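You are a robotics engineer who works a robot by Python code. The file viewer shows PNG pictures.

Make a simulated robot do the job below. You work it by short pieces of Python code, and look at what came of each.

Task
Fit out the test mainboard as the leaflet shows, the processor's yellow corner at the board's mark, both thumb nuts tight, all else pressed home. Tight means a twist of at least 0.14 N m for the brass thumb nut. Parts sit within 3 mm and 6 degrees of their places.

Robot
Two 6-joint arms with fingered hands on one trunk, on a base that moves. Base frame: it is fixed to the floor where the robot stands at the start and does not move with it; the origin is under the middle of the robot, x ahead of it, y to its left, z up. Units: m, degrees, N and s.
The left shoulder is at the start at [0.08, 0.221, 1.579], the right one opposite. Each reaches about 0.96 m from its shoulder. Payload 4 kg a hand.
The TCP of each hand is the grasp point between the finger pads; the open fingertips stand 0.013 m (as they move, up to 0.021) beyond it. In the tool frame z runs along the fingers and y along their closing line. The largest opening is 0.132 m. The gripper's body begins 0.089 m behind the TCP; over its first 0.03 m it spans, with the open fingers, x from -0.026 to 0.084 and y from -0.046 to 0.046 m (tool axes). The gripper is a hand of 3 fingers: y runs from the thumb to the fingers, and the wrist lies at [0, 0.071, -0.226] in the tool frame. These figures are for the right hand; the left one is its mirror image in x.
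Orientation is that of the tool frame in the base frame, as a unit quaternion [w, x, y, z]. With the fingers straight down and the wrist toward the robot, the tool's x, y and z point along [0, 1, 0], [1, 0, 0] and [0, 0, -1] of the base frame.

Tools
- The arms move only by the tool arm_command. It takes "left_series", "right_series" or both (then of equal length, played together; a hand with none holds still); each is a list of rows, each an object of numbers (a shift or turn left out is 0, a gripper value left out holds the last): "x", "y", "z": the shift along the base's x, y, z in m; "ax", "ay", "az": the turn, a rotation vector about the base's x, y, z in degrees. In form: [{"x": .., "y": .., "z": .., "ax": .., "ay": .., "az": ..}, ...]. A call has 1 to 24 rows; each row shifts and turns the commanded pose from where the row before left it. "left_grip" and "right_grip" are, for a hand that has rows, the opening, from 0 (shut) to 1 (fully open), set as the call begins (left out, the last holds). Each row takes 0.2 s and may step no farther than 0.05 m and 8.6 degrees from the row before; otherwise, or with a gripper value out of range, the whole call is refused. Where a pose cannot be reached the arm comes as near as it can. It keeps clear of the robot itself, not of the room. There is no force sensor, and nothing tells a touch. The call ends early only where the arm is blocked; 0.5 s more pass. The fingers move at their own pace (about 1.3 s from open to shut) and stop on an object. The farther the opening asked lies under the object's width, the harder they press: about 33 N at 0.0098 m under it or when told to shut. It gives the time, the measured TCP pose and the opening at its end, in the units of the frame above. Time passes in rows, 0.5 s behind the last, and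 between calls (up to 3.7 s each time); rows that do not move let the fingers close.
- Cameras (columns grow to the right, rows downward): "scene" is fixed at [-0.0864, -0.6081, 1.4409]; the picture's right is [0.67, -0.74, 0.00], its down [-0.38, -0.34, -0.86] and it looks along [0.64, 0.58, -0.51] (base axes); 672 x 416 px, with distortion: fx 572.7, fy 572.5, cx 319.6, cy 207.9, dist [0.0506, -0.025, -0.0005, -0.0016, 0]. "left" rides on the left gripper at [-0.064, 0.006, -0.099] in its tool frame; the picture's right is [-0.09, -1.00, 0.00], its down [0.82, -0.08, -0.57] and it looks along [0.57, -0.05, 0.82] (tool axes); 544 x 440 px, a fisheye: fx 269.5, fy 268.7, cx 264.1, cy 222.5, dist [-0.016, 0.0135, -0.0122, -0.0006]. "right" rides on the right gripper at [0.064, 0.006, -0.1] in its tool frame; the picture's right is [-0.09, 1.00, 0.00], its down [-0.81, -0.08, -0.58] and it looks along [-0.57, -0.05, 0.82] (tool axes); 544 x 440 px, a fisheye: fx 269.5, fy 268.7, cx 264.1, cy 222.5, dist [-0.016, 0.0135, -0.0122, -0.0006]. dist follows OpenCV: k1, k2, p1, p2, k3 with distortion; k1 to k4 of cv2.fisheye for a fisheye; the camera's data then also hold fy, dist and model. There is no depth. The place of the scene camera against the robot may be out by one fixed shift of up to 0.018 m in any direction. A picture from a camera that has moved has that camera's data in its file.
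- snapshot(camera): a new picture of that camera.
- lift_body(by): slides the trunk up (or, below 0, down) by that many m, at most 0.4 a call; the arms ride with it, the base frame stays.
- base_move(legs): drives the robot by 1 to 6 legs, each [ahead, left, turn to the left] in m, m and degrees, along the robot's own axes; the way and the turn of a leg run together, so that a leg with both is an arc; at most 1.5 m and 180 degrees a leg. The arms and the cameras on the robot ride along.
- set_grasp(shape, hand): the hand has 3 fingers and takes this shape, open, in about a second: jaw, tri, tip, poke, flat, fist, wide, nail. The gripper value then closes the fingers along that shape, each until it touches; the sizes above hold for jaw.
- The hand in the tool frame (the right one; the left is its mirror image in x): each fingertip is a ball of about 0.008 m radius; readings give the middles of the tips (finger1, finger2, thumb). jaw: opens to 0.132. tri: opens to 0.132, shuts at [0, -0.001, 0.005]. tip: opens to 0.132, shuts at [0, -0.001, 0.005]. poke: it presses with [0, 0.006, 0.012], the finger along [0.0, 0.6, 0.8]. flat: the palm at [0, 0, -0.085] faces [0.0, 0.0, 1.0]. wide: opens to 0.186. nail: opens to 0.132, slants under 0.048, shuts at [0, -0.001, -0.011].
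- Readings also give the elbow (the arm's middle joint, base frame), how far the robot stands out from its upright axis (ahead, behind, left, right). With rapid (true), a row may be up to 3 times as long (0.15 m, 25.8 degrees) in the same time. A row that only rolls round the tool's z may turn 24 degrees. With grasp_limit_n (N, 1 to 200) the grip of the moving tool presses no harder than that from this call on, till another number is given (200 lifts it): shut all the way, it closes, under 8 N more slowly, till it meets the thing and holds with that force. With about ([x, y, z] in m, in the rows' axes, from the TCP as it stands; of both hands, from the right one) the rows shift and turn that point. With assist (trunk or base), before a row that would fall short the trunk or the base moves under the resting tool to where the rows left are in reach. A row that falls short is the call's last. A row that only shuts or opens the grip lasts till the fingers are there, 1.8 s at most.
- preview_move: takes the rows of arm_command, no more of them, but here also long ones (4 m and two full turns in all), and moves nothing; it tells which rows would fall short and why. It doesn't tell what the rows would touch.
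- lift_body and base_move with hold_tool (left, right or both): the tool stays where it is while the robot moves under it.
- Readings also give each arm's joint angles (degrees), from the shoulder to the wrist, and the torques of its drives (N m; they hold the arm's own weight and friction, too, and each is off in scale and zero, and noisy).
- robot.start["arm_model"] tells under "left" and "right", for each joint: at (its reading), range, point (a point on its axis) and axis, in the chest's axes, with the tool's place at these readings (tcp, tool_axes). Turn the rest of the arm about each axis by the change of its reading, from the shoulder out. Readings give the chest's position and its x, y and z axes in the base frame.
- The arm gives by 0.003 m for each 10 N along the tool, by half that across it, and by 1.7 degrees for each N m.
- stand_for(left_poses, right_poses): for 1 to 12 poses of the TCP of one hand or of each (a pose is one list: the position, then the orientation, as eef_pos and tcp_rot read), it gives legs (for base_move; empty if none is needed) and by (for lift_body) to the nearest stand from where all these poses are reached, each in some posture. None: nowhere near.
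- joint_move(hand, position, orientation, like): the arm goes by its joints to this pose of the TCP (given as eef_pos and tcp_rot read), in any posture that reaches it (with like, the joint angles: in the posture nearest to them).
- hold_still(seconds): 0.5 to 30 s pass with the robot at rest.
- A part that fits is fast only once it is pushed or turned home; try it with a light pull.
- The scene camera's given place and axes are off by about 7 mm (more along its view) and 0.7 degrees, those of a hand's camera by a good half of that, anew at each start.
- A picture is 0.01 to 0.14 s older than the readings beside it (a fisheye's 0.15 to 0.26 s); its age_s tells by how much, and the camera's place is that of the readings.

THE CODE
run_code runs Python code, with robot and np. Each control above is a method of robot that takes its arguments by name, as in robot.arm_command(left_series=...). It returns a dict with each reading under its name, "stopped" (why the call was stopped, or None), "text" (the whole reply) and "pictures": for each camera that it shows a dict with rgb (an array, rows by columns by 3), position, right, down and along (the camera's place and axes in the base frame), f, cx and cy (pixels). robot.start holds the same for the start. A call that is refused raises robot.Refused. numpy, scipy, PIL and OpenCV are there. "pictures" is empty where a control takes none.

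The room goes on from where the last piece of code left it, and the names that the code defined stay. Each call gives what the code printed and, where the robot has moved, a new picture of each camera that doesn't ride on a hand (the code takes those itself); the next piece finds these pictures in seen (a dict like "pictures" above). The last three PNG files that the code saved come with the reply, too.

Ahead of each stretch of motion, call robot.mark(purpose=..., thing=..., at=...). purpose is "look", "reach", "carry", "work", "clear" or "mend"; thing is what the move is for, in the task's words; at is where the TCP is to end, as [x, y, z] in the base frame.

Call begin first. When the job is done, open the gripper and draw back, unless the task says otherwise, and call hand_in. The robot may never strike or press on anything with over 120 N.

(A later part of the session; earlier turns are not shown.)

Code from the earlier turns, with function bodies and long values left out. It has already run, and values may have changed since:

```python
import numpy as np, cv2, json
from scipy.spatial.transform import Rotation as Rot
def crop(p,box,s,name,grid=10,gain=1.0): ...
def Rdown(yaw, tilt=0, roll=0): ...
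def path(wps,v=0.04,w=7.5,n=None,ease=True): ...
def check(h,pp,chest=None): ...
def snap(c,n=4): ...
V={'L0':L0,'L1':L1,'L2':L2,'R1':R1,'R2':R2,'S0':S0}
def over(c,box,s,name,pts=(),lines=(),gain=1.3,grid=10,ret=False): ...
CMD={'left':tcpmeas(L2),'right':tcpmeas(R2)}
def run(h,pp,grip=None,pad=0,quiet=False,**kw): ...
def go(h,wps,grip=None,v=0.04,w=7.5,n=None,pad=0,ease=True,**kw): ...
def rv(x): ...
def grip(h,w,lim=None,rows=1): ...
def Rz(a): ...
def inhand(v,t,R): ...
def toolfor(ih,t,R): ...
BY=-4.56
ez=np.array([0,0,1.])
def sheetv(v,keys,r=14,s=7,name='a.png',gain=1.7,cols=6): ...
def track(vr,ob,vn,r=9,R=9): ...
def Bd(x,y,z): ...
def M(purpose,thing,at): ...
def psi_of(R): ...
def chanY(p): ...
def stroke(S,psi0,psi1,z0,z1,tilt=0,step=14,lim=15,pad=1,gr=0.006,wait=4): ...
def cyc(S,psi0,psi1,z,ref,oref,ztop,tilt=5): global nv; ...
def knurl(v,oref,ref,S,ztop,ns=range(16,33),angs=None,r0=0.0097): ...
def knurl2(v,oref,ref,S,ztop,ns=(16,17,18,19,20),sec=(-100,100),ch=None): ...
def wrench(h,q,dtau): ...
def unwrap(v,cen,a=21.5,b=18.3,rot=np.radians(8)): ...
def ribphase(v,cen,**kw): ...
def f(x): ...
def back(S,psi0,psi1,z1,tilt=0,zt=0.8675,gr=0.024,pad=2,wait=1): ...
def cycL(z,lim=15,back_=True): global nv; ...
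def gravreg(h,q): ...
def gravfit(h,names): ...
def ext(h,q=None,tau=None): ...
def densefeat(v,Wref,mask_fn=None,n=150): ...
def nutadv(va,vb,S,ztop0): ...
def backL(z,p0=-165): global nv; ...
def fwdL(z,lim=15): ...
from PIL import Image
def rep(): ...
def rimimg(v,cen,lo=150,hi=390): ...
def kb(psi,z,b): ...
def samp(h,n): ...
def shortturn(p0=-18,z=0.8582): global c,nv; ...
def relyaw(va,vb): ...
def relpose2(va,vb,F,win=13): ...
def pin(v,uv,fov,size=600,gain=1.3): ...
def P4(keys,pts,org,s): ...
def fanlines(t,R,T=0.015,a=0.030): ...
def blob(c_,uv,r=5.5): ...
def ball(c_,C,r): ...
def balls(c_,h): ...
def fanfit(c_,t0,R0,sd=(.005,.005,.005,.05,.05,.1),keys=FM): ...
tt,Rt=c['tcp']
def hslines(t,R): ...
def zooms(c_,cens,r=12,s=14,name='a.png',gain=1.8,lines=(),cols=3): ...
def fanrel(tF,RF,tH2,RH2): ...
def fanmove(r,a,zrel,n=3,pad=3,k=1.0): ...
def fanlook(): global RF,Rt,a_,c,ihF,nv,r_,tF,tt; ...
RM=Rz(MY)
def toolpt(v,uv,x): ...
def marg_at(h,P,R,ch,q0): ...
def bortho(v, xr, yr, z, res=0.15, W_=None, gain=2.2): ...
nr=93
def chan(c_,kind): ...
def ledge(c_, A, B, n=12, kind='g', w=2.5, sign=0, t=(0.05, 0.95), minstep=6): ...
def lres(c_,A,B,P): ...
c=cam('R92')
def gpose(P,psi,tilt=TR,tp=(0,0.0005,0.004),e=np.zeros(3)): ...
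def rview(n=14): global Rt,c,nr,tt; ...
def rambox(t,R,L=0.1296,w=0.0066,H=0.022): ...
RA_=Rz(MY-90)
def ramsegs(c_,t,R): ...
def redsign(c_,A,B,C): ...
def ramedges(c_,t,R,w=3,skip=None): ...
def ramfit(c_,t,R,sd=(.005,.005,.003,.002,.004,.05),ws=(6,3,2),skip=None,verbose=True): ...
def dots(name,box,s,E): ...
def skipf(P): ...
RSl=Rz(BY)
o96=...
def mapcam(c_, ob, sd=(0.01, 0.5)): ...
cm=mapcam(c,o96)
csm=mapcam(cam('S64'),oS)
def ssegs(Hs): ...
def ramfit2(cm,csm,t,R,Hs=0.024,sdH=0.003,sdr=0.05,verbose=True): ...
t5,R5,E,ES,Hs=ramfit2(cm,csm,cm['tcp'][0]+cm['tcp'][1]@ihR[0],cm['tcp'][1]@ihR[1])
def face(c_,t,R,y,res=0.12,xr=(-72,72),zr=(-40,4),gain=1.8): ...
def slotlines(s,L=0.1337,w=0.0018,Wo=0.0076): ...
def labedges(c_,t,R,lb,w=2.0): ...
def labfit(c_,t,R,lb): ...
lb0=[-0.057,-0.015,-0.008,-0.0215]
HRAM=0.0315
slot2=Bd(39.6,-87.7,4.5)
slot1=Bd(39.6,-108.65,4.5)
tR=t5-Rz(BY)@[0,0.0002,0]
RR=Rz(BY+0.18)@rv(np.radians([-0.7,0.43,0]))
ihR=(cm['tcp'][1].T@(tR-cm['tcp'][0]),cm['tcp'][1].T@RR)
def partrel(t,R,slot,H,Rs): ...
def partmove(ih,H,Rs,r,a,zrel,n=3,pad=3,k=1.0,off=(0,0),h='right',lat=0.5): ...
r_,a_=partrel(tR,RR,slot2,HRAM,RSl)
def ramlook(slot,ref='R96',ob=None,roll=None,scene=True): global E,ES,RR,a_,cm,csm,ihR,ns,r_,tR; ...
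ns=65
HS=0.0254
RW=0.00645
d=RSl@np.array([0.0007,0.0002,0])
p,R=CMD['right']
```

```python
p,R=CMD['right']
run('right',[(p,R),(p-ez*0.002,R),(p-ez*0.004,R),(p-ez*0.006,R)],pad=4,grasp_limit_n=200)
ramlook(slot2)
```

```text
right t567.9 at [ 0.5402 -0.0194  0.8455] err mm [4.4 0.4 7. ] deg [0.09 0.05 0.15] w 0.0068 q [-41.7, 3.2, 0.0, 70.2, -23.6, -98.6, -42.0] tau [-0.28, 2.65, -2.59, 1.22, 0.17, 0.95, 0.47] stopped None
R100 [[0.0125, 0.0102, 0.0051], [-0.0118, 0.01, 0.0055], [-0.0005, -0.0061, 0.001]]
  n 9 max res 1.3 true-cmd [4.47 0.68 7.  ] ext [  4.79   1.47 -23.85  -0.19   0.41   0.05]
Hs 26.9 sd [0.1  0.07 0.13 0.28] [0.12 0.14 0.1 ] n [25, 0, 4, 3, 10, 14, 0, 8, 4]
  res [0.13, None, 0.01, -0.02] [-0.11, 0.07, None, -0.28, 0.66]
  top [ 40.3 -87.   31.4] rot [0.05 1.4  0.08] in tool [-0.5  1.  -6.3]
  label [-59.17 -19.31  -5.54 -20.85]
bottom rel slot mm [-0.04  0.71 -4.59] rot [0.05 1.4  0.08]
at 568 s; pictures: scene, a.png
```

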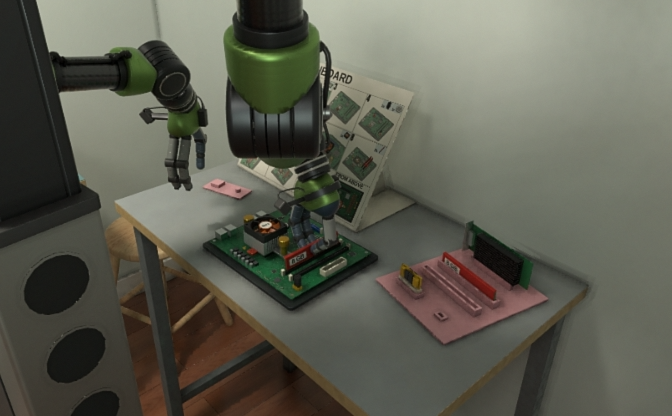

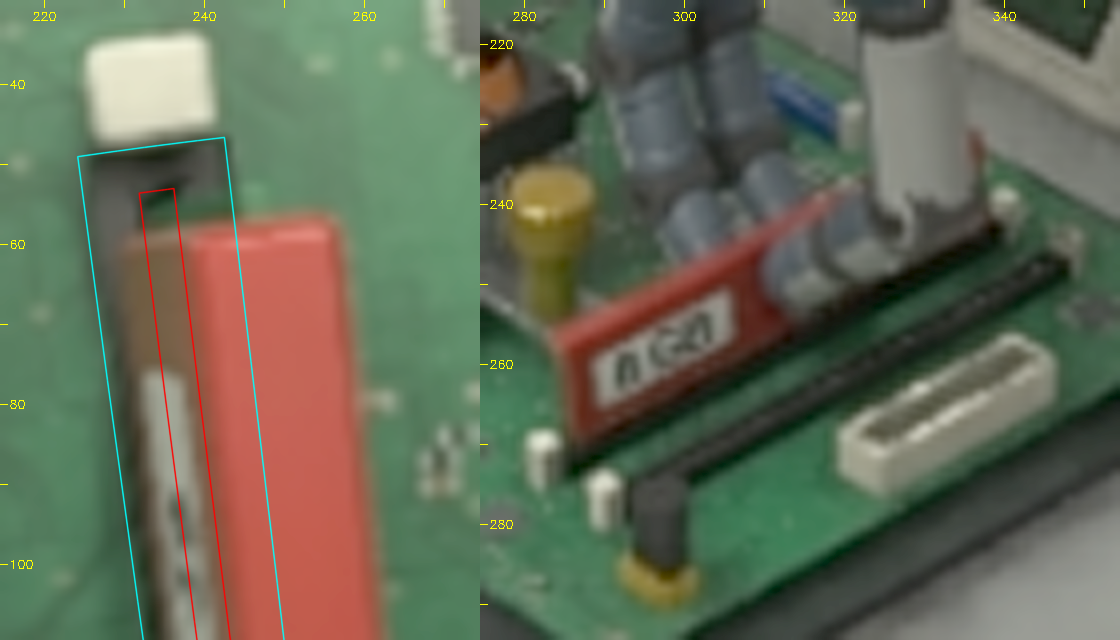

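```python
HS=0.025
t6,R6_,E,ES,H_=ramfit2(cm,csm,Bd(39.7,-84.2,31.5),Rz(BY)@rv(np.radians([-8,0,0])),Hs=HS,sdH=0.0002,sdr=0.2)
print(labfit(csm,t6,R6_,lb0),labfit(cm,t6,R6_,lb0));partrel(t6,R6_,slot2,HRAM,RSl)
over(cm,(190,25,330,325),3,'a.png',gain=1.4,lines=rambox(t6,R6_,w=RW,H=HS)+balls(cm,'right'))
over(csm,(275,215,355,295),12,'b.png',gain=1.8,lines=rambox(t6,R6_,w=RW,H=HS));
```

```text
Hs 25.1 sd [0.1  0.06 0.11 0.17] [0.19 0.12 0.06] n [30, 26, 4, 4, 10, 14, 0, 8, 4]
  res [-0.02, -0.04, -0.2, 0.03] [0.03, 0.06, None, -0.69, 0.04]
  top [ 40.  -83.9  30.3] rot [-10.39   0.4   -0.1 ] in tool [-0.2  4.1 -4.9]
(array([-58.16, -18.39,  -6.6 , -19.85]), [6, 6, 14, 14]) (array([-57.  , -10.85,  -3.87, -15.19]), [0, 1, 14, 14])
bottom rel slot mm [ 0.2  -1.84 -5.19] rot [-10.39   0.4   -0.1 ]
at 568 s; pictures: a.png, b.png
```

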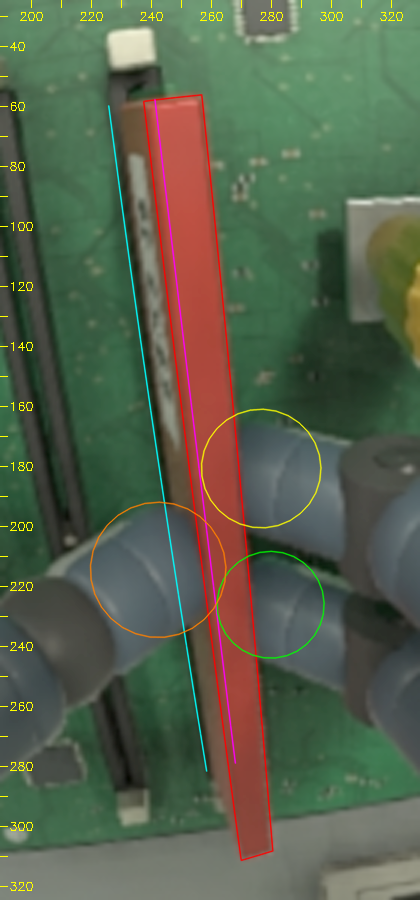

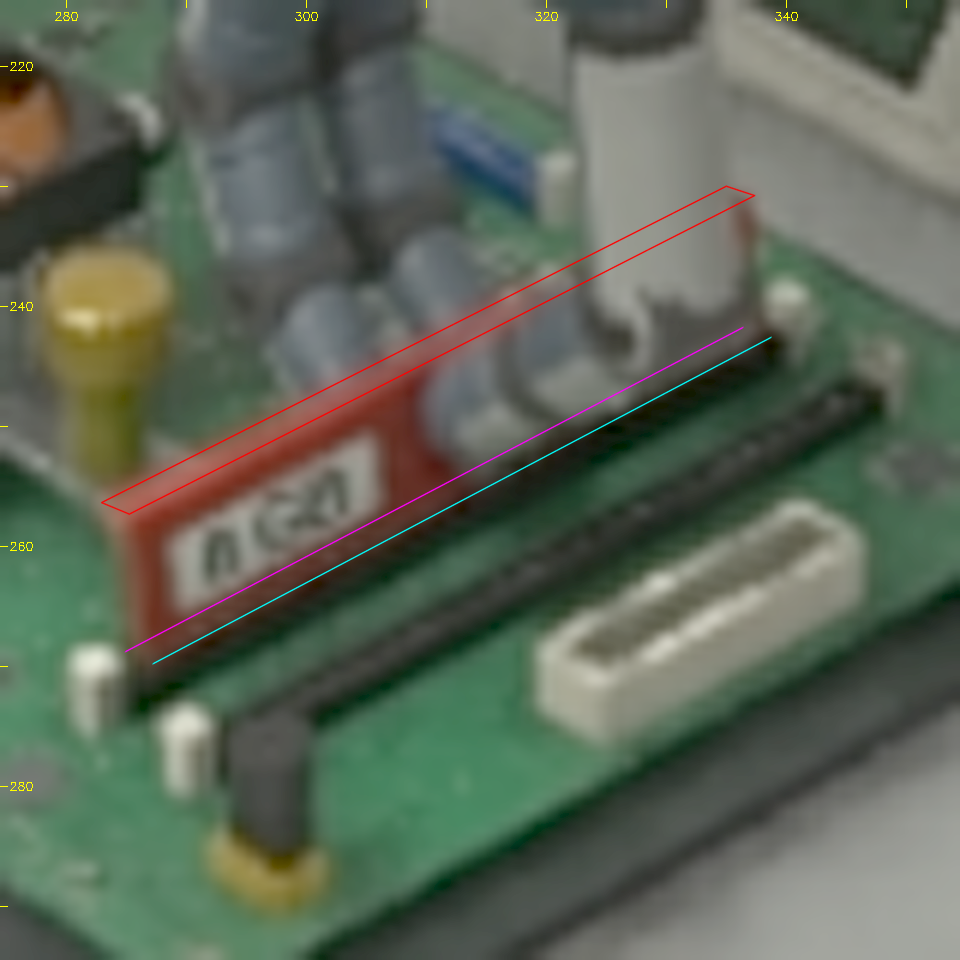

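```python
def ramlook(slot,ref='R96',ob=None,roll=0,sdr=0.002,t0=None):
    global cm,csm,tR,RR,r_,a_,ns,E,ES
    v=rview(16);o=track(ref,o96 if ob is None else ob,v);cm=mapcam(c,o);print('  n',len(o),'max res',max(np.hypot(*e) for e in cm['res'].values()).round(1),'true-cmd',((cm['tcp'][0]-CMD['right'][0])*1e3).round(2),'ext',ext('right')[0])
    s='S%d'%ns;ns+=1;V[s]=snap('scene',24);csm=dict(csm);csm['rgb']=V[s]['rgb']
    t_=cm['tcp'][0]+cm['tcp'][1]@ihR[0] if t0 is None else t0
    tR,RR,E,ES,H_=ramfit2(cm,csm,t_,Rz(BY)@rv(np.radians([roll,0,0])),Hs=HS,sdH=0.0002,sdr=sdr)
    print('  label',labfit(csm,tR,RR,lb0)[0])
    r_,a_=partrel(tR,RR,slot,HRAM,RSl)
    a=over(cm,(215,30,275,110),8,'a.png',gain=1.6,lines=slotlines(slot)+rambox(tR,RR,w=RW,H=HS)[:1]);b=over(csm,(275,215,355,295),8,'a.png',gain=1.6);Image.fromarray(np.hstack([a,b])).save('a.png')
p,R=CMD['right'];d=RSl@np.array([0,-0.0012,0])
run('right',[(p,R),(p+d*.5+ez*0.003,R),(p+d+ez*0.006,R)],pad=3,grasp_limit_n=10)
ramlook(slot2,t0=Bd(39.8,-86,30.5),roll=-3)
```

```text
right t569.2 at [ 0.54   -0.0212  0.8473] err mm [ 4.3 -0.2  2.8] deg [-0.02  0.06  0.15] w 0.0043 q [-41.7, 2.8, 0.0, 71.0, -23.7, -99.2, -42.2] tau [-0.77, 4.89, -2.91, 5.54, 0.0, -0.47, 0.28] stopped None
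R101 [[0.0122, 0.0108, 0.0065], [-0.0119, 0.011, 0.0044], [-0.0009, -0.0073, 0.0028]]
  n 9 max res 1.3 true-cmd [4.3  0.56 2.82] ext [-0.08 -0.25 -5.52 -0.06  0.16 -0.04]
Hs 26.9 sd [0.05 0.05 0.13 0.26] [0.17 0.12 0.05] n [33, 27, 4, 4, 10, 14, 4, 8, 4]
  res [-0.16, 0.07, -0.14, 0.1] [-0.03, 0.05, 0.68, -1.19, -0.39]
  top [ 40.  -85.8  29.9] rot [-0.01 -0.08 -0.25] in tool [-0.3  3.2 -2.7]
  label [-57.23 -16.6   -6.02 -20.46]
bottom rel slot mm [ 0.45  1.85 -6.1 ] rot [-0.01 -0.08 -0.25]
at 569 s; pictures: scene, a.png
```

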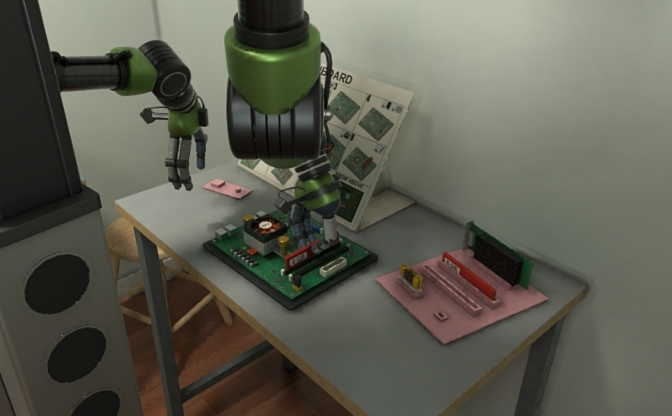

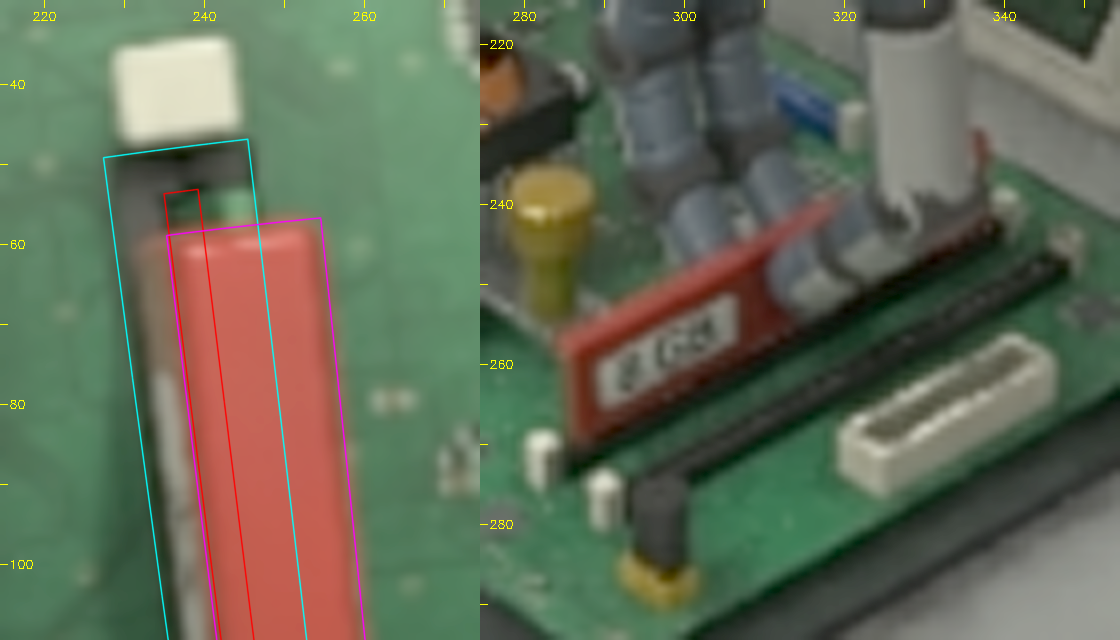

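```python
p,R=CMD['right'];piv=p+R@np.array([0,0.002,0.004]);Q=rv(np.radians(RSl@np.array([4.0,0,0])));d=RSl@np.array([-0.0002,-0.0017,0])
k1=(piv+Q@(p-piv)+d+ez*0.001,Q@R)
run('right',[(p,R),k1,k1],pad=1)
run('right',[k1]+[(k1[0]-ez*z_,k1[1]) for z_ in(0,0.003,0.006,0.008)],pad=3,grasp_limit_n=28)
ramlook(slot2,t0=Bd(39.8,-87.3,29.8),roll=-1)
```

```text
right t570.0 at [ 0.5401 -0.023   0.8463] err mm [ 4.8 -0.1  0.9] deg [-0.11  0.2   0.28] w 0.0043 q [-39.7, 0.6, 0.0, 74.0, -21.8, -96.4, -44.0] tau [-0.66, 4.95, -2.75, 6.02, -0.09, -0.67, 0.14] stopped None
right t571.4 at [ 0.5396 -0.0236  0.8449] err mm [ 4.3 -0.7  7.5] deg [ 0.33 -0.17  0.26] w 0.0053 q [-39.5, 0.7, 0.0, 73.5, -21.6, -95.6, -43.9] tau [-0.67, 0.9, -2.29, 0.33, 0.15, -0.05, 0.29] stopped None
R102 [[0.0117, 0.01, 0.0047], [-0.0119, 0.011, 0.0044], [0.0001, -0.0053, 0.0007]]
  n 9 max res 1.3 true-cmd [4.54 0.67 7.76] ext [ 2.080e+00  5.600e-01 -2.231e+01 -3.000e-01  4.200e-01  1.000e-02]
Hs 25.3 sd [0.1  0.06 0.12 0.22] [0.21 0.14 0.06] n [28, 26, 4, 4, 10, 14, 0, 8, 4]
  res [0.04, -0.14, -0.19, 0.02] [0.07, 0.06, None, -0.63, 0.06]
  top [ 40.  -86.7  30.4] rot [-4.36  0.38 -0.08] in tool [-0.2  4.8 -5. ]
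  label [-58.55 -17.9   -6.52 -19.61]
bottom rel slot mm [ 0.18 -1.42 -5.55] rot [-4.36  0.38 -0.08]
at 571 s; pictures: scene, a.png
```

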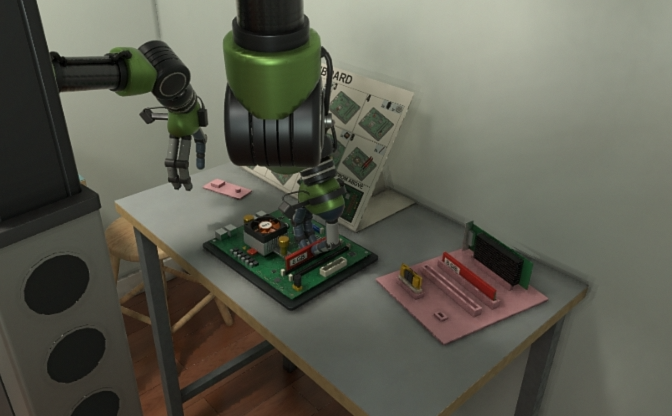

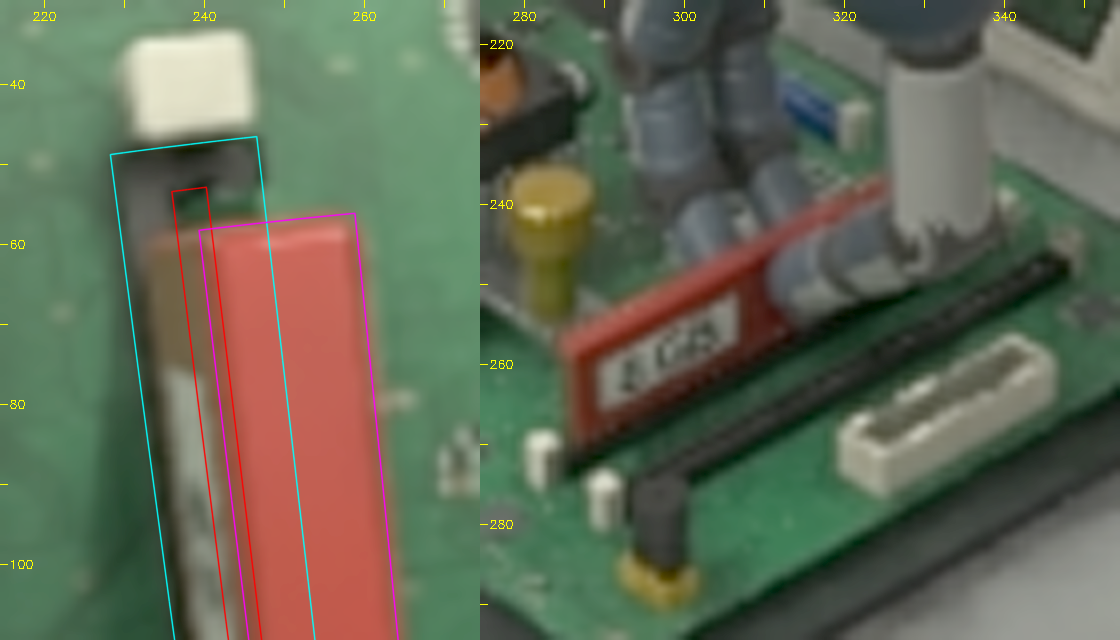

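```python
p,R=CMD['right'];d=RSl@np.array([-0.0002,-0.0026,0])
run('right',[(p,R),(p+d*0.6-ez*0.002,R),(p+d-ez*0.0045,R)],pad=3,grasp_limit_n=36)
ramlook(slot2,t0=Bd(39.8,-87.3,30.2),roll=0)
```

```text
right t572.5 at [ 0.54   -0.0231  0.8419] err mm [5.1 2.4 9. ] deg [ 0.57 -0.18  0.26] w 0.0073 q [-39.3, 0.6, 0.0, 73.2, -21.6, -94.9, -44.0] tau [0.19, 0.02, -2.16, -2.38, -0.42, 0.03, 0.5] stopped None
R103 [[0.0122, 0.0121, 0.0068], [-0.0124, 0.0125, 0.0042], [0.0, -0.0025, -0.001]]
  n 9 max res 1.4 true-cmd [ 4.98  2.67 10.08] ext [ 5.290e+00 -5.600e-01 -3.031e+01 -5.500e-01  6.300e-01 -1.000e-02]
Hs 25.2 sd [0.08 0.06 0.12 0.21] [0.22 0.13 0.06] n [31, 24, 4, 4, 10, 14, 0, 8, 3]
  res [0.15, -0.1, 0.02, 0.04] [-0.03, 0.09, None, 0.05, 0.29]
  top [ 41.5 -85.5  29.9] rot [-7.32  0.94  0.11] in tool [-1.7  6.8 -6.4]
  label [-60.07 -19.54  -6.31 -19.37]
bottom rel slot mm [ 1.34 -1.83 -5.8 ] rot [-7.32  0.94  0.11]
at 573 s; pictures: scene, a.png
```

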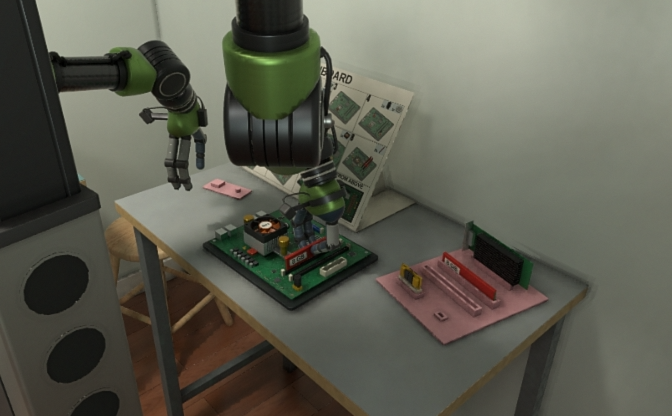

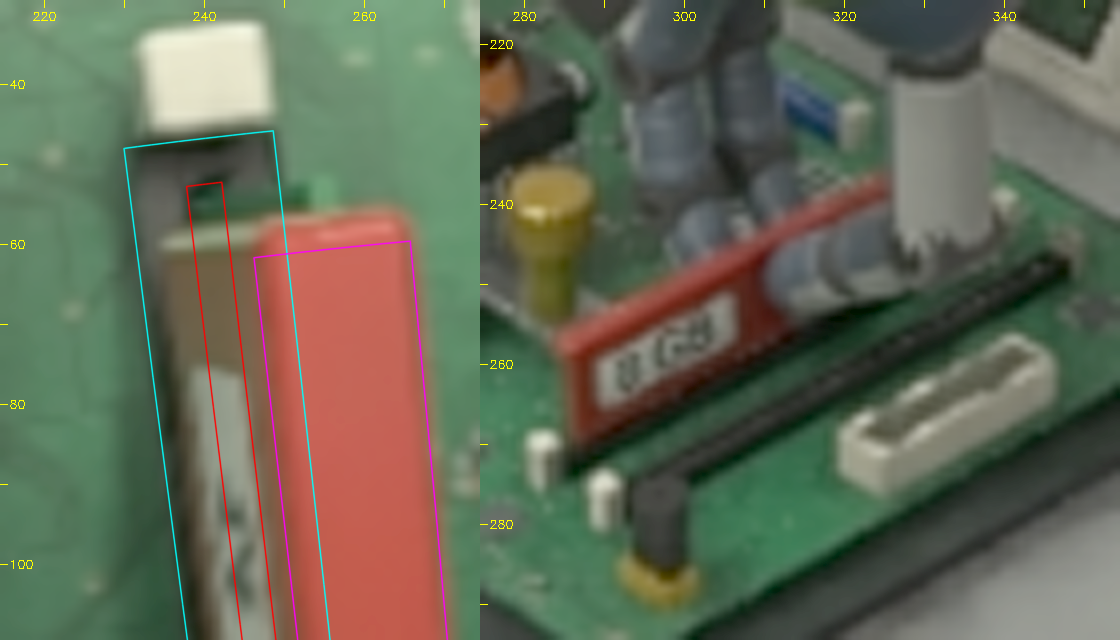

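```python
p,R=CMD['right'];d=RSl@np.array([0,0.0033,0])
run('right',[(p,R),(p+d*0.4+ez*0.005,R),(p+d*0.8+ez*0.010,R),(p+d+ez*0.0135,R)],pad=3,grasp_limit_n=12)
ramlook(slot2,t0=Bd(39.8,-87.5,30.2),roll=0)
```

```text
right t574.2 at [ 0.5389 -0.023   0.8455] err mm [ 3.7 -0.8 -0.9] deg [0.   0.2  0.17] w 0.004 q [-39.7, 0.6, 0.0, 73.8, -21.7, -96.2, -43.9] tau [-1.8, 6.55, -2.6, 8.03, 0.4, -0.7, 0.19] stopped None
R104 [[0.0122, 0.0121, 0.0068], [-0.0125, 0.0117, 0.0063], [-0.0004, -0.0048, 0.0007]]
  n 9 max res 1.5 true-cmd [ 4.56 -0.77 -0.58] ext [-2.46  1.57  2.61 -0.06  0.04 -0.09]
Hs 25.1 sd [0.05 0.06 0.12 0.18] [0.2  0.11 0.05] n [30, 26, 4, 4, 10, 14, 0, 8, 3]
  res [0.1, -0.08, -0.09, -0.01] [0.02, 0.03, None, -0.62, 0.09]
  top [ 40.1 -86.8  30.3] rot [-4.15  0.37 -0.06] in tool [-0.4  5.2 -4.2]
  label [-58.61 -17.99  -6.35 -19.47]
bottom rel slot mm [ 0.28 -1.41 -5.6 ] rot [-4.15  0.37 -0.06]
at 574 s; pictures: scene, a.png
```

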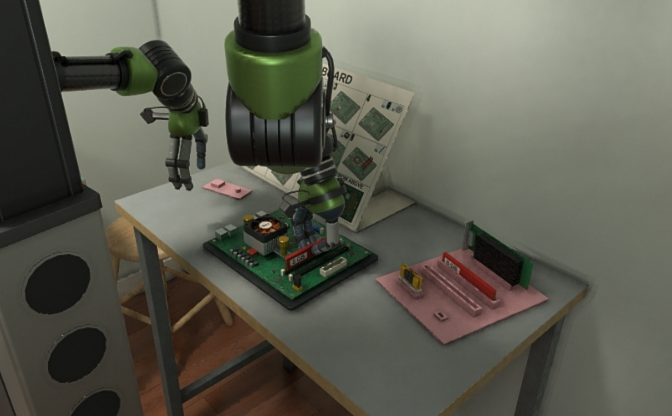

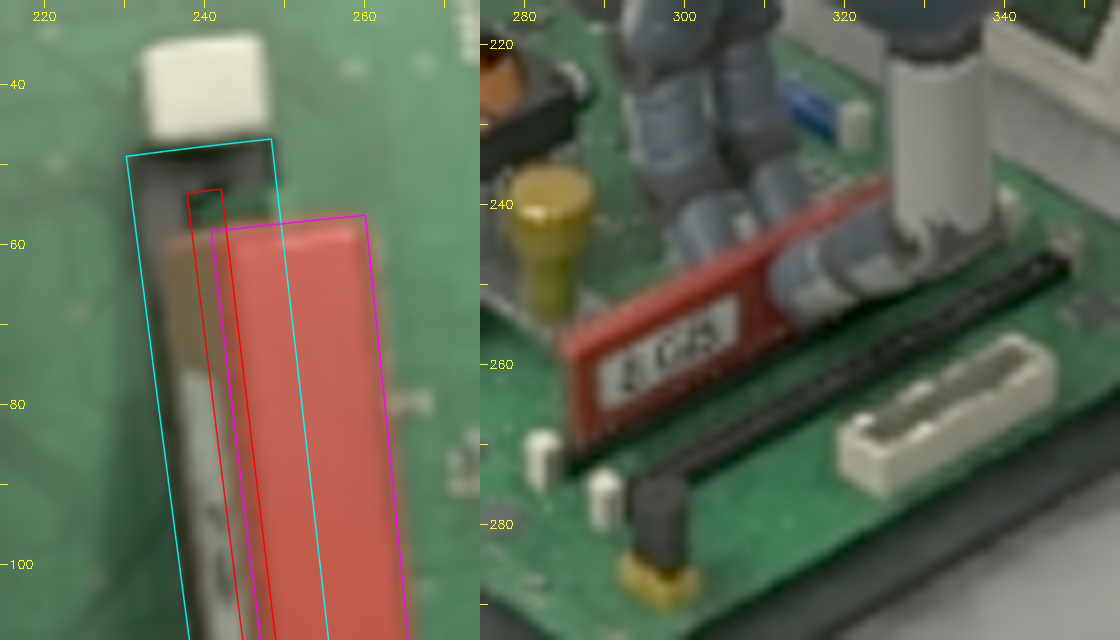

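```python
p,R=CMD['right'];TB_=11
pb=np.array([0.6369,-0.2492,0.838])+RM@[0.0393,0,0];eM=np.array([0.004,-0.0007,-0.0005])
hv=gpose(pb+ez*0.016,-19.2,tilt=TB_,tp=(0,0.0015,0.004),e=eM)
M('clear','memory stick',p+ez*0.03)
up=[(p,R),(p-ez*0.0005,R),(p+ez*0.002,R),(p+ez*0.014,R)]
wp=[up[-1],(p+[0.002,-0.004,0.036],Rdown(80,9)),(np.array([0.585,-0.12,0.888]),Rdown(45,12)),(np.array([0.65,-0.23,0.878]),Rdown(0,13)),hv]
pp=up[:-1]+path(wp,v=0.04,w=8.3);ms=check('right',pp);print(len(pp),ms);assert min(ms[0])>=2
run('right',pp[:4],grip=0.019,grasp_limit_n=200) if False else None
M('reach','memory stick',pb)
run('right',pp,grip=0.019,pad=3)
rview()
s='S%d'%ns;ns+=1;V[s]=snap('scene',24);csm=dict(csm);csm['rgb']=V[s]['rgb']
tseat=Bd(39.8,-87.7,30.2);print(labfit(csm,tseat,RSl,lb0))
over(csm,(275,215,355,295),12,'b.png',gain=1.6,lines=rambox(tseat,RSl,w=0.0061,H=HS));
over(c,(130,0,400,340),3,'a.png',gain=1.4,lines=rambox(pb,RA_,w=0.0061)+balls(c,'right'));
```

```text
18 ([18, 18, 17, 15, 10, 9, 8, 8, 7, 7, 6, 6, 7, 7, 8, 9, 11, 12], array([   7.,   12.,    0.,   62.,    6., -103.,   12.]))
right t579.2 at [ 0.6721 -0.2611  0.8568] err mm [ 4.2 -0.4 -1.3] deg [ 0.2  -0.06  0.08] w 0.0175 q [6.4, 12.7, 0.0, 60.9, 6.4, -101.9, 12.4] tau [-0.67, 8.77, -2.42, 7.09, 0.17, -0.47, 0.37] stopped None
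R105 [[0.0124, 0.0171, 0.006], [-0.0121, 0.0176, 0.0049], [0.0006, -0.0182, 0.0044]]
(array([-58.3 , -17.71,  -5.43, -19.51]), [6, 6, 14, 14])
at 579 s; pictures: scene, b.png, a.png
```

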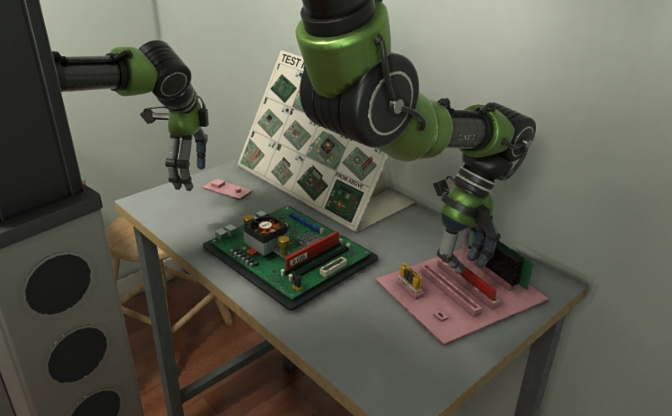

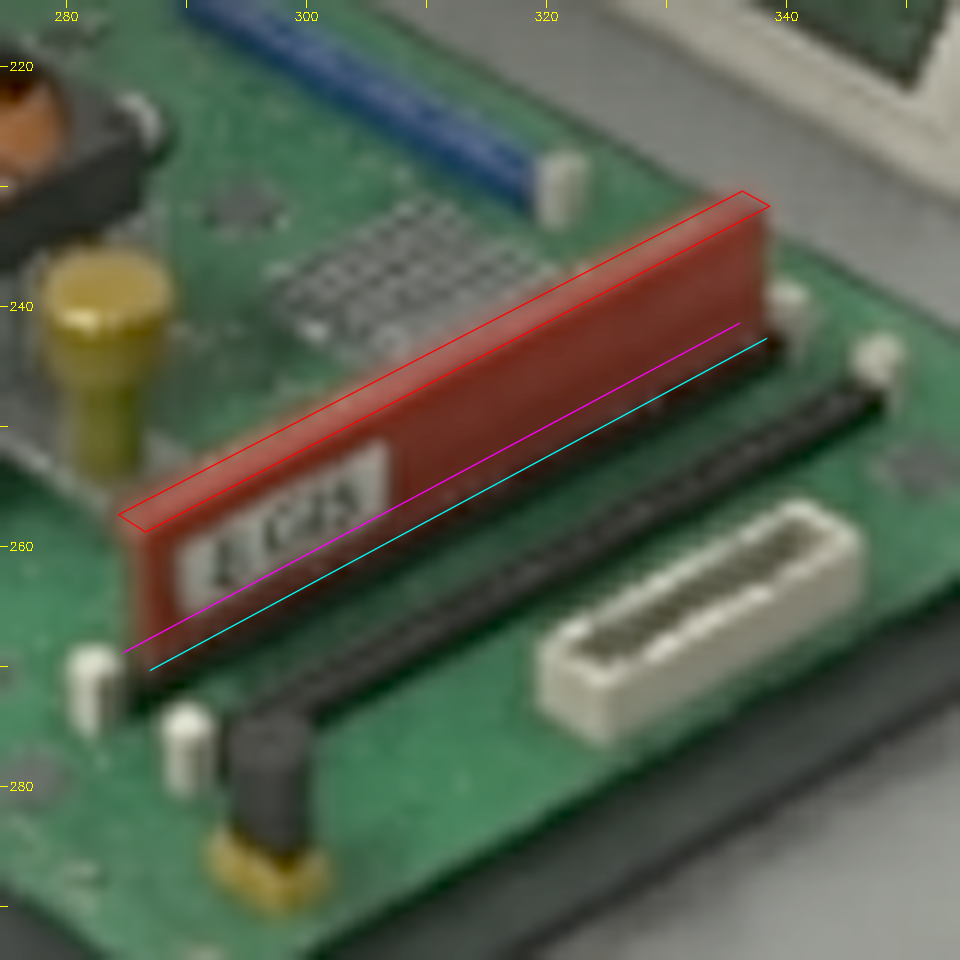

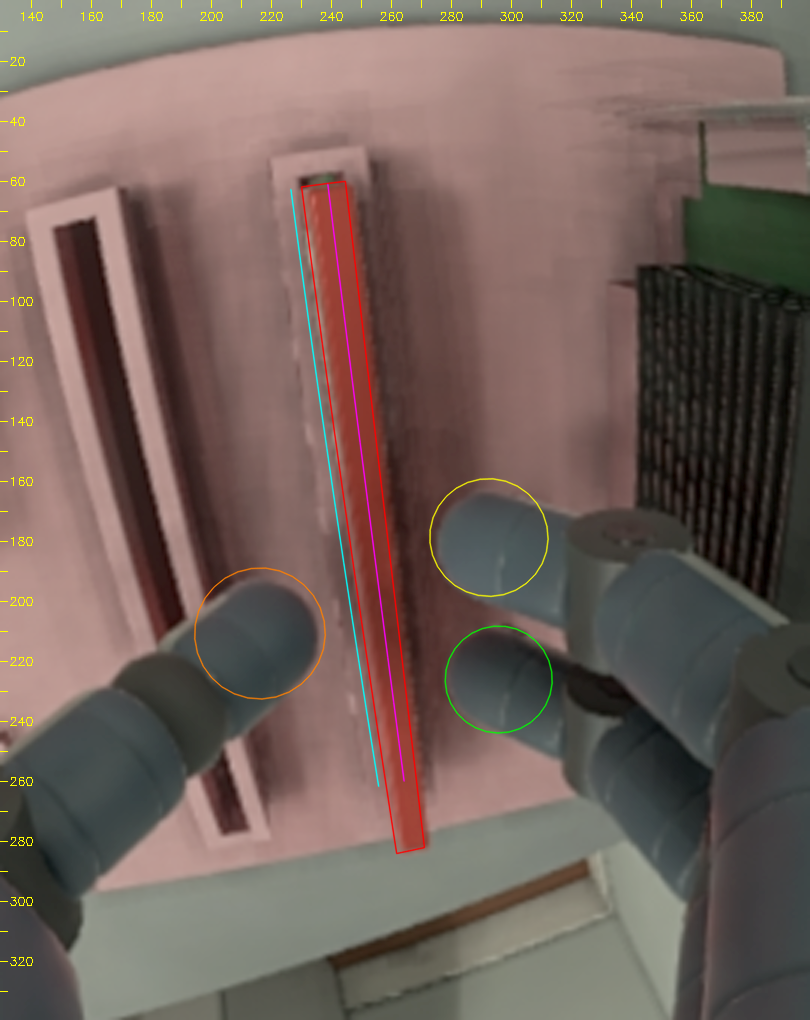

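```python
RW=0.0061;RH_=0.0
tB,RB,E=ramfit(c,pb,RA_,sd=(.005,.005,.003,.0001,.0001,.05),ws=(2,2));print('in tool',(Rt.T@(tB-tt)*1e3).round(1),psi_of(Rt))
TP=np.array([0,0.0012,0.004])
p,R=CMD['right'];d=(tB-ez*0.0045)-(tt+Rt@TP);print(d*1e3)
go('right',[(p+np.r_[d[:2],d[2]*0.5],R),(p+d,R)],n=3,pad=2)
rview();t2,R2,E=ramfit(c,tB,RB,sd=(.005,.005,.003,.0001,.0001,.05),ws=(2,2));print('top in tool',(Rt.T@(t2-tt)*1e3).round(1),'tip depth',[round(float((t2-tt-Rt@np.array(t_))[2]*1e3),1) for t_ in c['st']['right_fingertips']],ext('right')[0])
over(c,(150,20,380,320),3,'a.png',gain=1.4,lines=rambox(t2,R2,w=RW)[:1]+balls(c,'right'));
```

```text
ram [ 0.6746 -0.2627  0.8381] [-109.16    0.      0.  ] n [40, 40, 4, 4] res [0.28, -0.32, 0.11, -0.25] cam in ram [-64.5 -13.2 116.8]
in tool [-1.4 -0.4 18.9] -19.203974006325087
[  0.76029453  -1.64245276 -19.41120723]
right t580.3 at [ 0.672  -0.2626  0.8395] err mm [ 3.3 -0.3  0.8] deg [ 0.2  -0.06  0.08] w 0.0175 q [6.6, 14.3, 0.0, 55.4, 6.2, -98.0, 11.7] tau [-0.94, 8.89, -2.39, 6.87, 0.23, -0.31, 0.28] stopped None
R106 [[0.0124, 0.0171, 0.006], [-0.0121, 0.0176, 0.0049], [0.0006, -0.0182, 0.0044]]
ram [ 0.6744 -0.263   0.8384] [-109.19    0.      0.  ] n [39, 40, 4, 4] res [0.42, -0.28, 0.09, -0.26] cam in ram [-63.1 -12.3  98.8]
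top in tool [0.2 2.1 1.1] tip depth [2.0, 0.9, 7.1] [ 0.24 -0.22 -1.99  0.05  0.01  0.07]
at 580 s; pictures: scene, a.png
```

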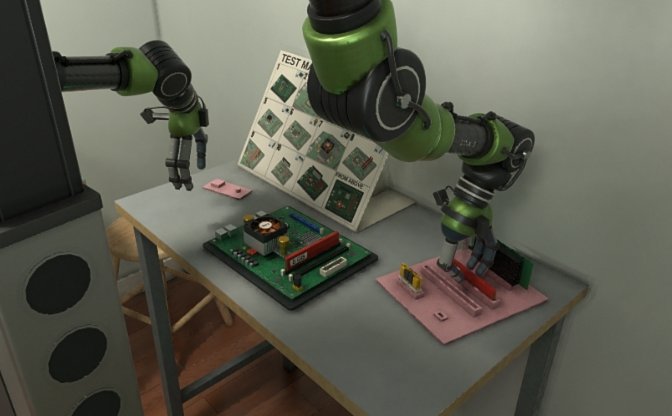

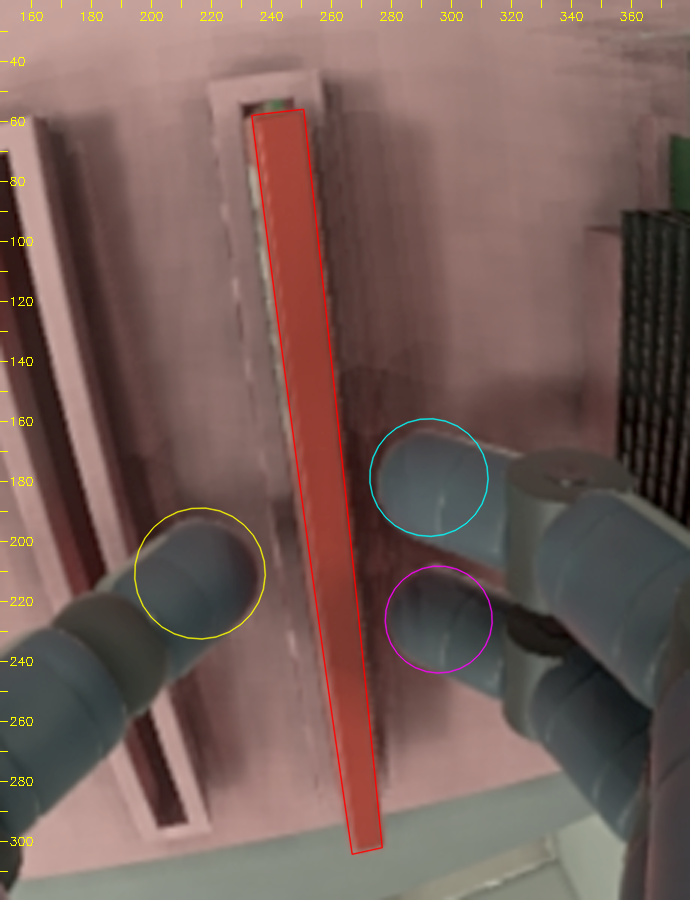

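```python
p,R=CMD['right'];k=(p-ez*0.0014+RM@[0.0002,0,0],R)
run('right',[(p,R),k],pad=0)
grip('right',0.0,lim=27,rows=3)
rview();t3,R3,E=ramfit(c,t2,R2,sd=(.005,.005,.003,.002,.01,.05),skip=skipf,ws=(2,2));print('top in tool',(Rt.T@(t3-tt)*1e3).round(1),'tip depth',[round(float((t3-tt-Rt@np.array(t_))[2]*1e3),1) for t_ in c['st']['right_fingertips']],ext('right')[0])
RH_=0.022
over(c,(200,30,310,320),4,'a.png',gain=1.4,lines=rambox(t3,R3,w=RW)[:1]+balls(c,'right'));
```

```text
right t580.9 at [ 0.6726 -0.263   0.8373] err mm [ 3.7 -0.6 -0. ] deg [0.22 0.1  0.08] w 0.0175 q [6.7, 14.5, 0.0, 54.7, 6.2, -97.6, 11.6] tau [-0.51, 9.14, -2.59, 7.64, 0.18, -0.36, 0.25] stopped None
right t582.4 w 0.002 tips [[0.0119, 0.009, 0.0054], [-0.0115, 0.0096, 0.0052], [-0.0001, -0.0085, 0.0026]] at [0.6726, -0.2626, 0.837] stopped None
R107 [[0.0119, 0.009, 0.0054], [-0.0115, 0.0096, 0.0052], [-0.0001, -0.0085, 0.0026]]
ram [ 0.6733 -0.2617  0.8398] [-1.0918e+02  2.6000e-01  1.0000e-02] n [19, 19, 4, 4] res [0.05, -0.11, -0.04, -0.04] cam in ram [-62.9 -10.6  94.8]
top in tool [ 0.9  1.1 -2.8] tip depth [6.6, 6.3, 7.2] [-1.99  0.82  0.45 -0.04  0.16  0.01]
at 582 s; pictures: scene, a.png
```

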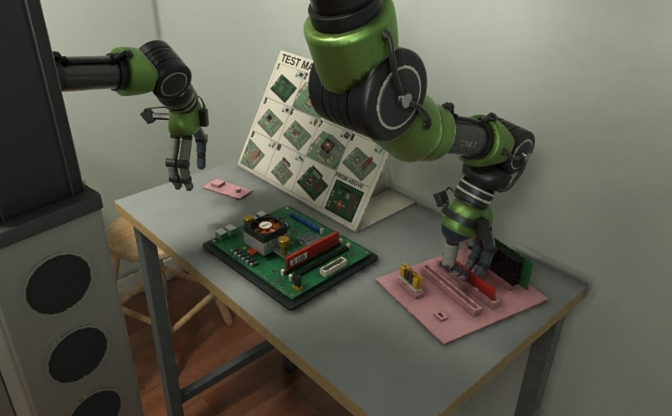

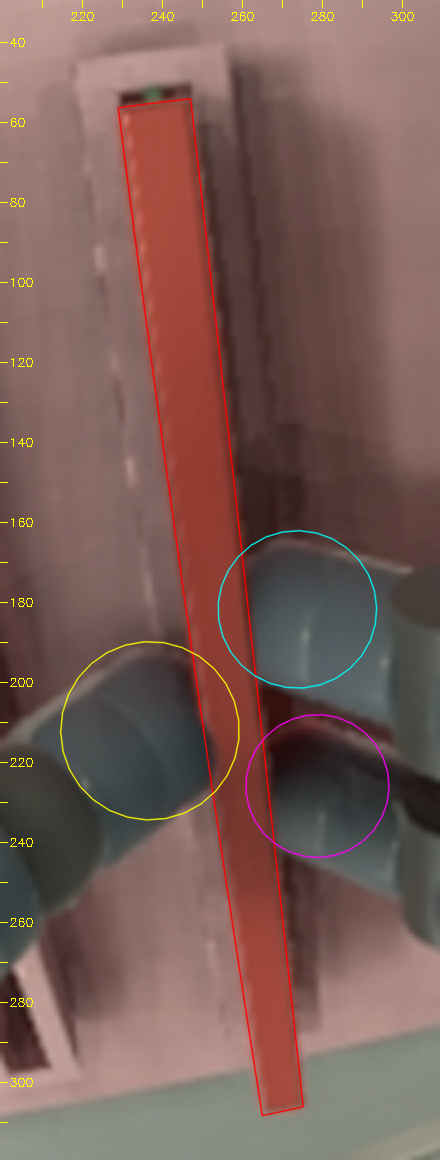

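```python
M('reach','memory stick',pb+ez*0.003)
p,R=CMD['right'];e_=tt-p
k=gpose(np.r_[tB[:2],0.838]+[-0.0002,-0.0002,0],-19.2,tilt=5.5,tp=(0,0.0010,0.0031),e=e_)
run('right',[(p,R),(p,R),k],grip=0.014,pad=3)
RH_=0.0
rview();t2,R2,E=ramfit(c,tB,RB,sd=(.005,.005,.003,.0001,.0001,.05),ws=(3,2),skip=skipf);print('top in tool',(Rt.T@(t2-tt)*1e3).round(1),'tip depth',[round(float((t2-tt-Rt@np.array(t_))[2]*1e3),1) for t_ in c['st']['right_fingertips']],ext('right')[0])
over(c,(200,30,310,320),4,'a.png',gain=1.4,lines=rambox(t2,R2,w=RW)[:1]+balls(c,'right'));
```

```text
right t584.3 at [ 0.6735 -0.2638  0.842 ] err mm [ 3.9 -1.4  0.4] deg [ 0.17 -0.04  0.22] w 0.014 q [7.3, 19.4, 0.0, 47.5, 6.8, -100.8, 11.0] tau [-1.12, 9.92, -1.8, 7.35, 0.27, -0.45, 0.28] stopped None
R108 [[0.0117, 0.0151, 0.0052], [-0.0116, 0.0151, 0.0051], [-0.0001, -0.0151, 0.0044]]
ram [ 0.6752 -0.2628  0.8384] [-109.29    0.      0.  ] n [0, 28, 4, 3] res [None, -0.02, -0.02, 0.03] cam in ram [-62.4  -2.3 101.6]
top in tool [1.  1.3 3.1] tip depth [0.7, 0.7, 2.8] [-0.21  0.14 -0.33 -0.01 -0.1   0.06]
at 584 s; pictures: scene, a.png
```

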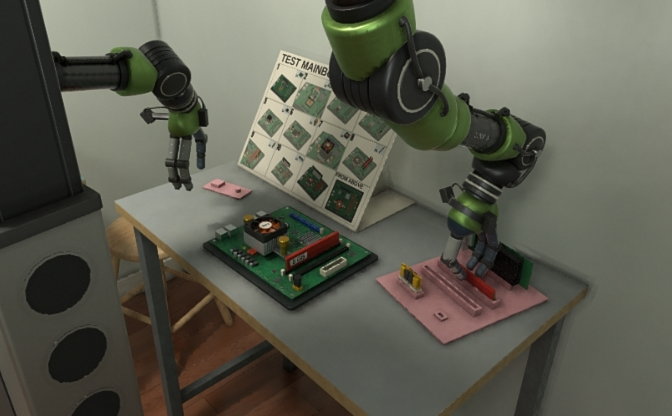

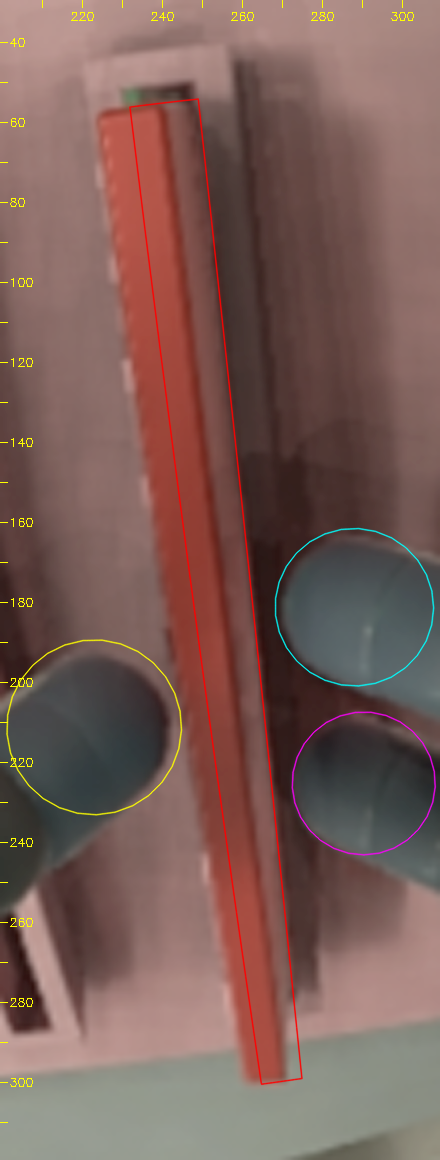

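```python
p,R=CMD['right'];k=(p-ez*0.0005+RM@[-0.0005,-0.0005,0],R)
run('right',[(p,R),k,k,k],grip=0.0,grasp_limit_n=27,pad=2)
rview();t3,R3,E=ramfit(c,t2,R2,sd=(.005,.005,.003,.002,.01,.05),skip=skipf,ws=(4,2));print('top in tool',(Rt.T@(t3-tt)*1e3).round(1),'tip depth',[round(float((t3-tt-Rt@np.array(t_))[2]*1e3),1) for t_ in c['st']['right_fingertips']],ext('right')[0])
RH_=0.022
over(c,(200,30,310,320),4,'a.png',gain=1.4,lines=rambox(t3,R3,w=RW)[:1]+balls(c,'right'));
```

```text
right t586.1 at [ 0.6745 -0.2637  0.8409] err mm [ 5.6 -1.  -0.2] deg [ 0.08 -0.1   0.21] w 0.002 q [7.3, 19.4, 0.0, 47.5, 6.8, -100.6, 10.9] tau [-0.68, 8.71, -2.26, 6.26, 0.42, -1.56, 0.28] stopped None
R109 [[0.0121, 0.0085, 0.0054], [-0.0116, 0.0095, 0.0046], [0.0003, -0.0097, 0.0035]]
ram [ 0.6745 -0.2632  0.8385] [-1.0906e+02  1.0000e-01  0.0000e+00] n [34, 27, 4, 4] res [-0.02, 0.05, -0.04, 0.05] cam in ram [-62.7  -0.9  99.8]
top in tool [1.  0.3 1.4] tip depth [3.2, 2.3, 3.0] [-4.    0.14  2.85  0.22 -0.05  0.04]
at 586 s; pictures: scene, a.png
```

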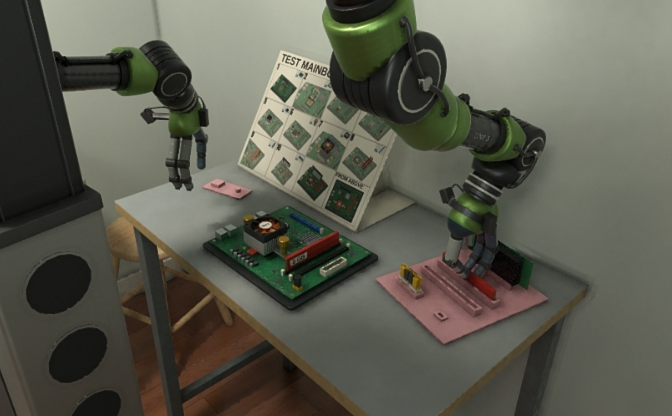

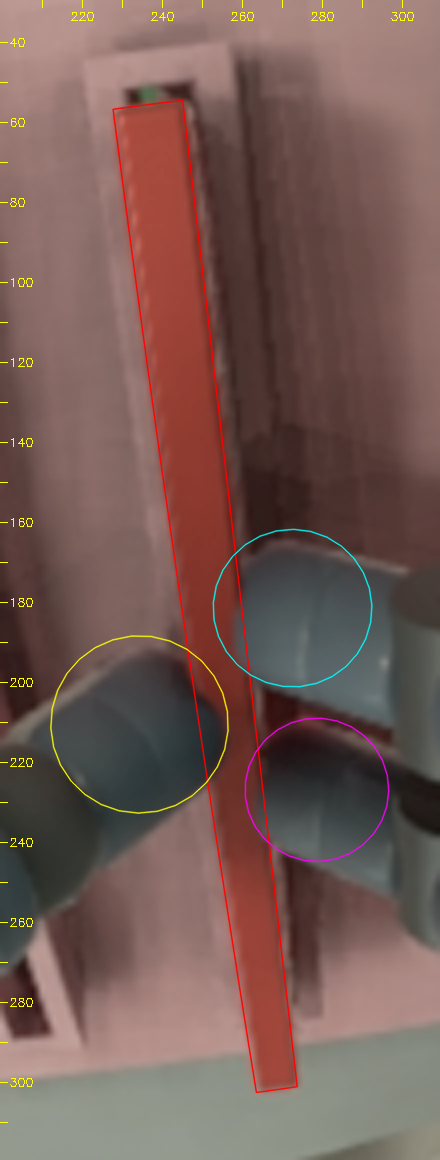

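```python
ihR=inhand('R109',t3,Rz(-109.06)@rv(np.radians([1.0,0,0])))
pH,RtH=toolfor(ihR,slot1+ez*(HRAM+0.009),RSl);eS=np.array([0.0043,-0.0008,0.0]);hv=(pH-eS,RtH);print(pH,psi_of(RtH))
p,R=CMD['right']
M('carry','memory stick',pH-ez*0.015)
dd=RM@[0.001,0,0]
up=[(p,R),(p+dd+ez*0.006,R),(p+dd+ez*0.016,R)]
wp=[up[-1],(p+[-0.004,0.002,0.045],Rdown(-15,10)),(np.array([0.625,-0.20,0.897]),Rdown(20,13)),(np.array([0.565,-0.10,0.895]),Rdown(64,10)),(hv[0]+[0.001,-0.006,0.015],Rdown(83,6)),hv]
pp=up[:-1]+path(wp,v=0.035,w=8.3);ms=check('right',pp);print(len(pp),ms);assert min(ms[0])>=2
low=[min((a+b@(ihR[0]+ihR[1]@np.array([sx*0.067,0,-HRAM])))[2] for sx in(-1,1)) for a,b in pp];print(np.round(low,3))
ne=[(a+eS+b@(ihR[0]+ihR[1]@np.array([-0.067,0,-HRAM]))).round(3).tolist() for a,b in pp[-5:]];print(ne)
run('right',pp,pad=3)
rview(20);RW=0.00645
o=track('R96',o96,'R%d'%(nr-1),R=12);print(list(o))
sR=sheetv('R%d'%(nr-1),['r1n','r2n','r1f','r2f','cA','cB','cF','sNR','sFR','sFL','cC','cD','cE','pp','wNR','wNL','wFL','wFR'],name='b.png')
crop(c,(100,0,460,330),3,'a.png',grid=20,gain=1.4)
```

```text
[ 0.53915948 -0.04071125  0.866879  ] 85.41751559506383
18 ([13, 12, 9, 6, 4, 4, 4, 4, 5, 5, 5, 6, 6, 7, 8, 9, 9, 11], array([ -40.,   -1.,    0.,   78.,  -25., -103.,  -46.]))
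[0.808 0.814 0.824 0.845 0.855 0.858 0.86  0.863 0.864 0.864 0.863 0.863 0.863 0.862 0.859 0.854 0.848 0.834]
[[0.517, -0.072, 0.862], [0.501, -0.061, 0.859], [0.486, -0.049, 0.854], [0.473, -0.037, 0.848], [0.471, -0.035, 0.834]]
right t590.6 at [ 0.5381 -0.0421  0.8655] err mm [ 3.2 -2.2 -1.4] deg [ 0.14  0.22 -0.12] w 0.0023 q [-39.6, 0.1, 0.0, 77.3, -25.1, -102.5, -45.8] tau [-1.2, 5.83, -3.39, 8.49, -0.23, -0.56, 0.37] stopped None
R110 [[0.0119, 0.0077, 0.0048], [-0.0123, 0.0081, 0.0051], [0.0003, -0.0097, 0.0035]]
['r1n', 'r2n', 'cA', 'cB', 'sNR', 'sFR', 'sFL', 'cD', 'wNR', 'wNL']
at 591 s; pictures: scene, b.png, a.png
```

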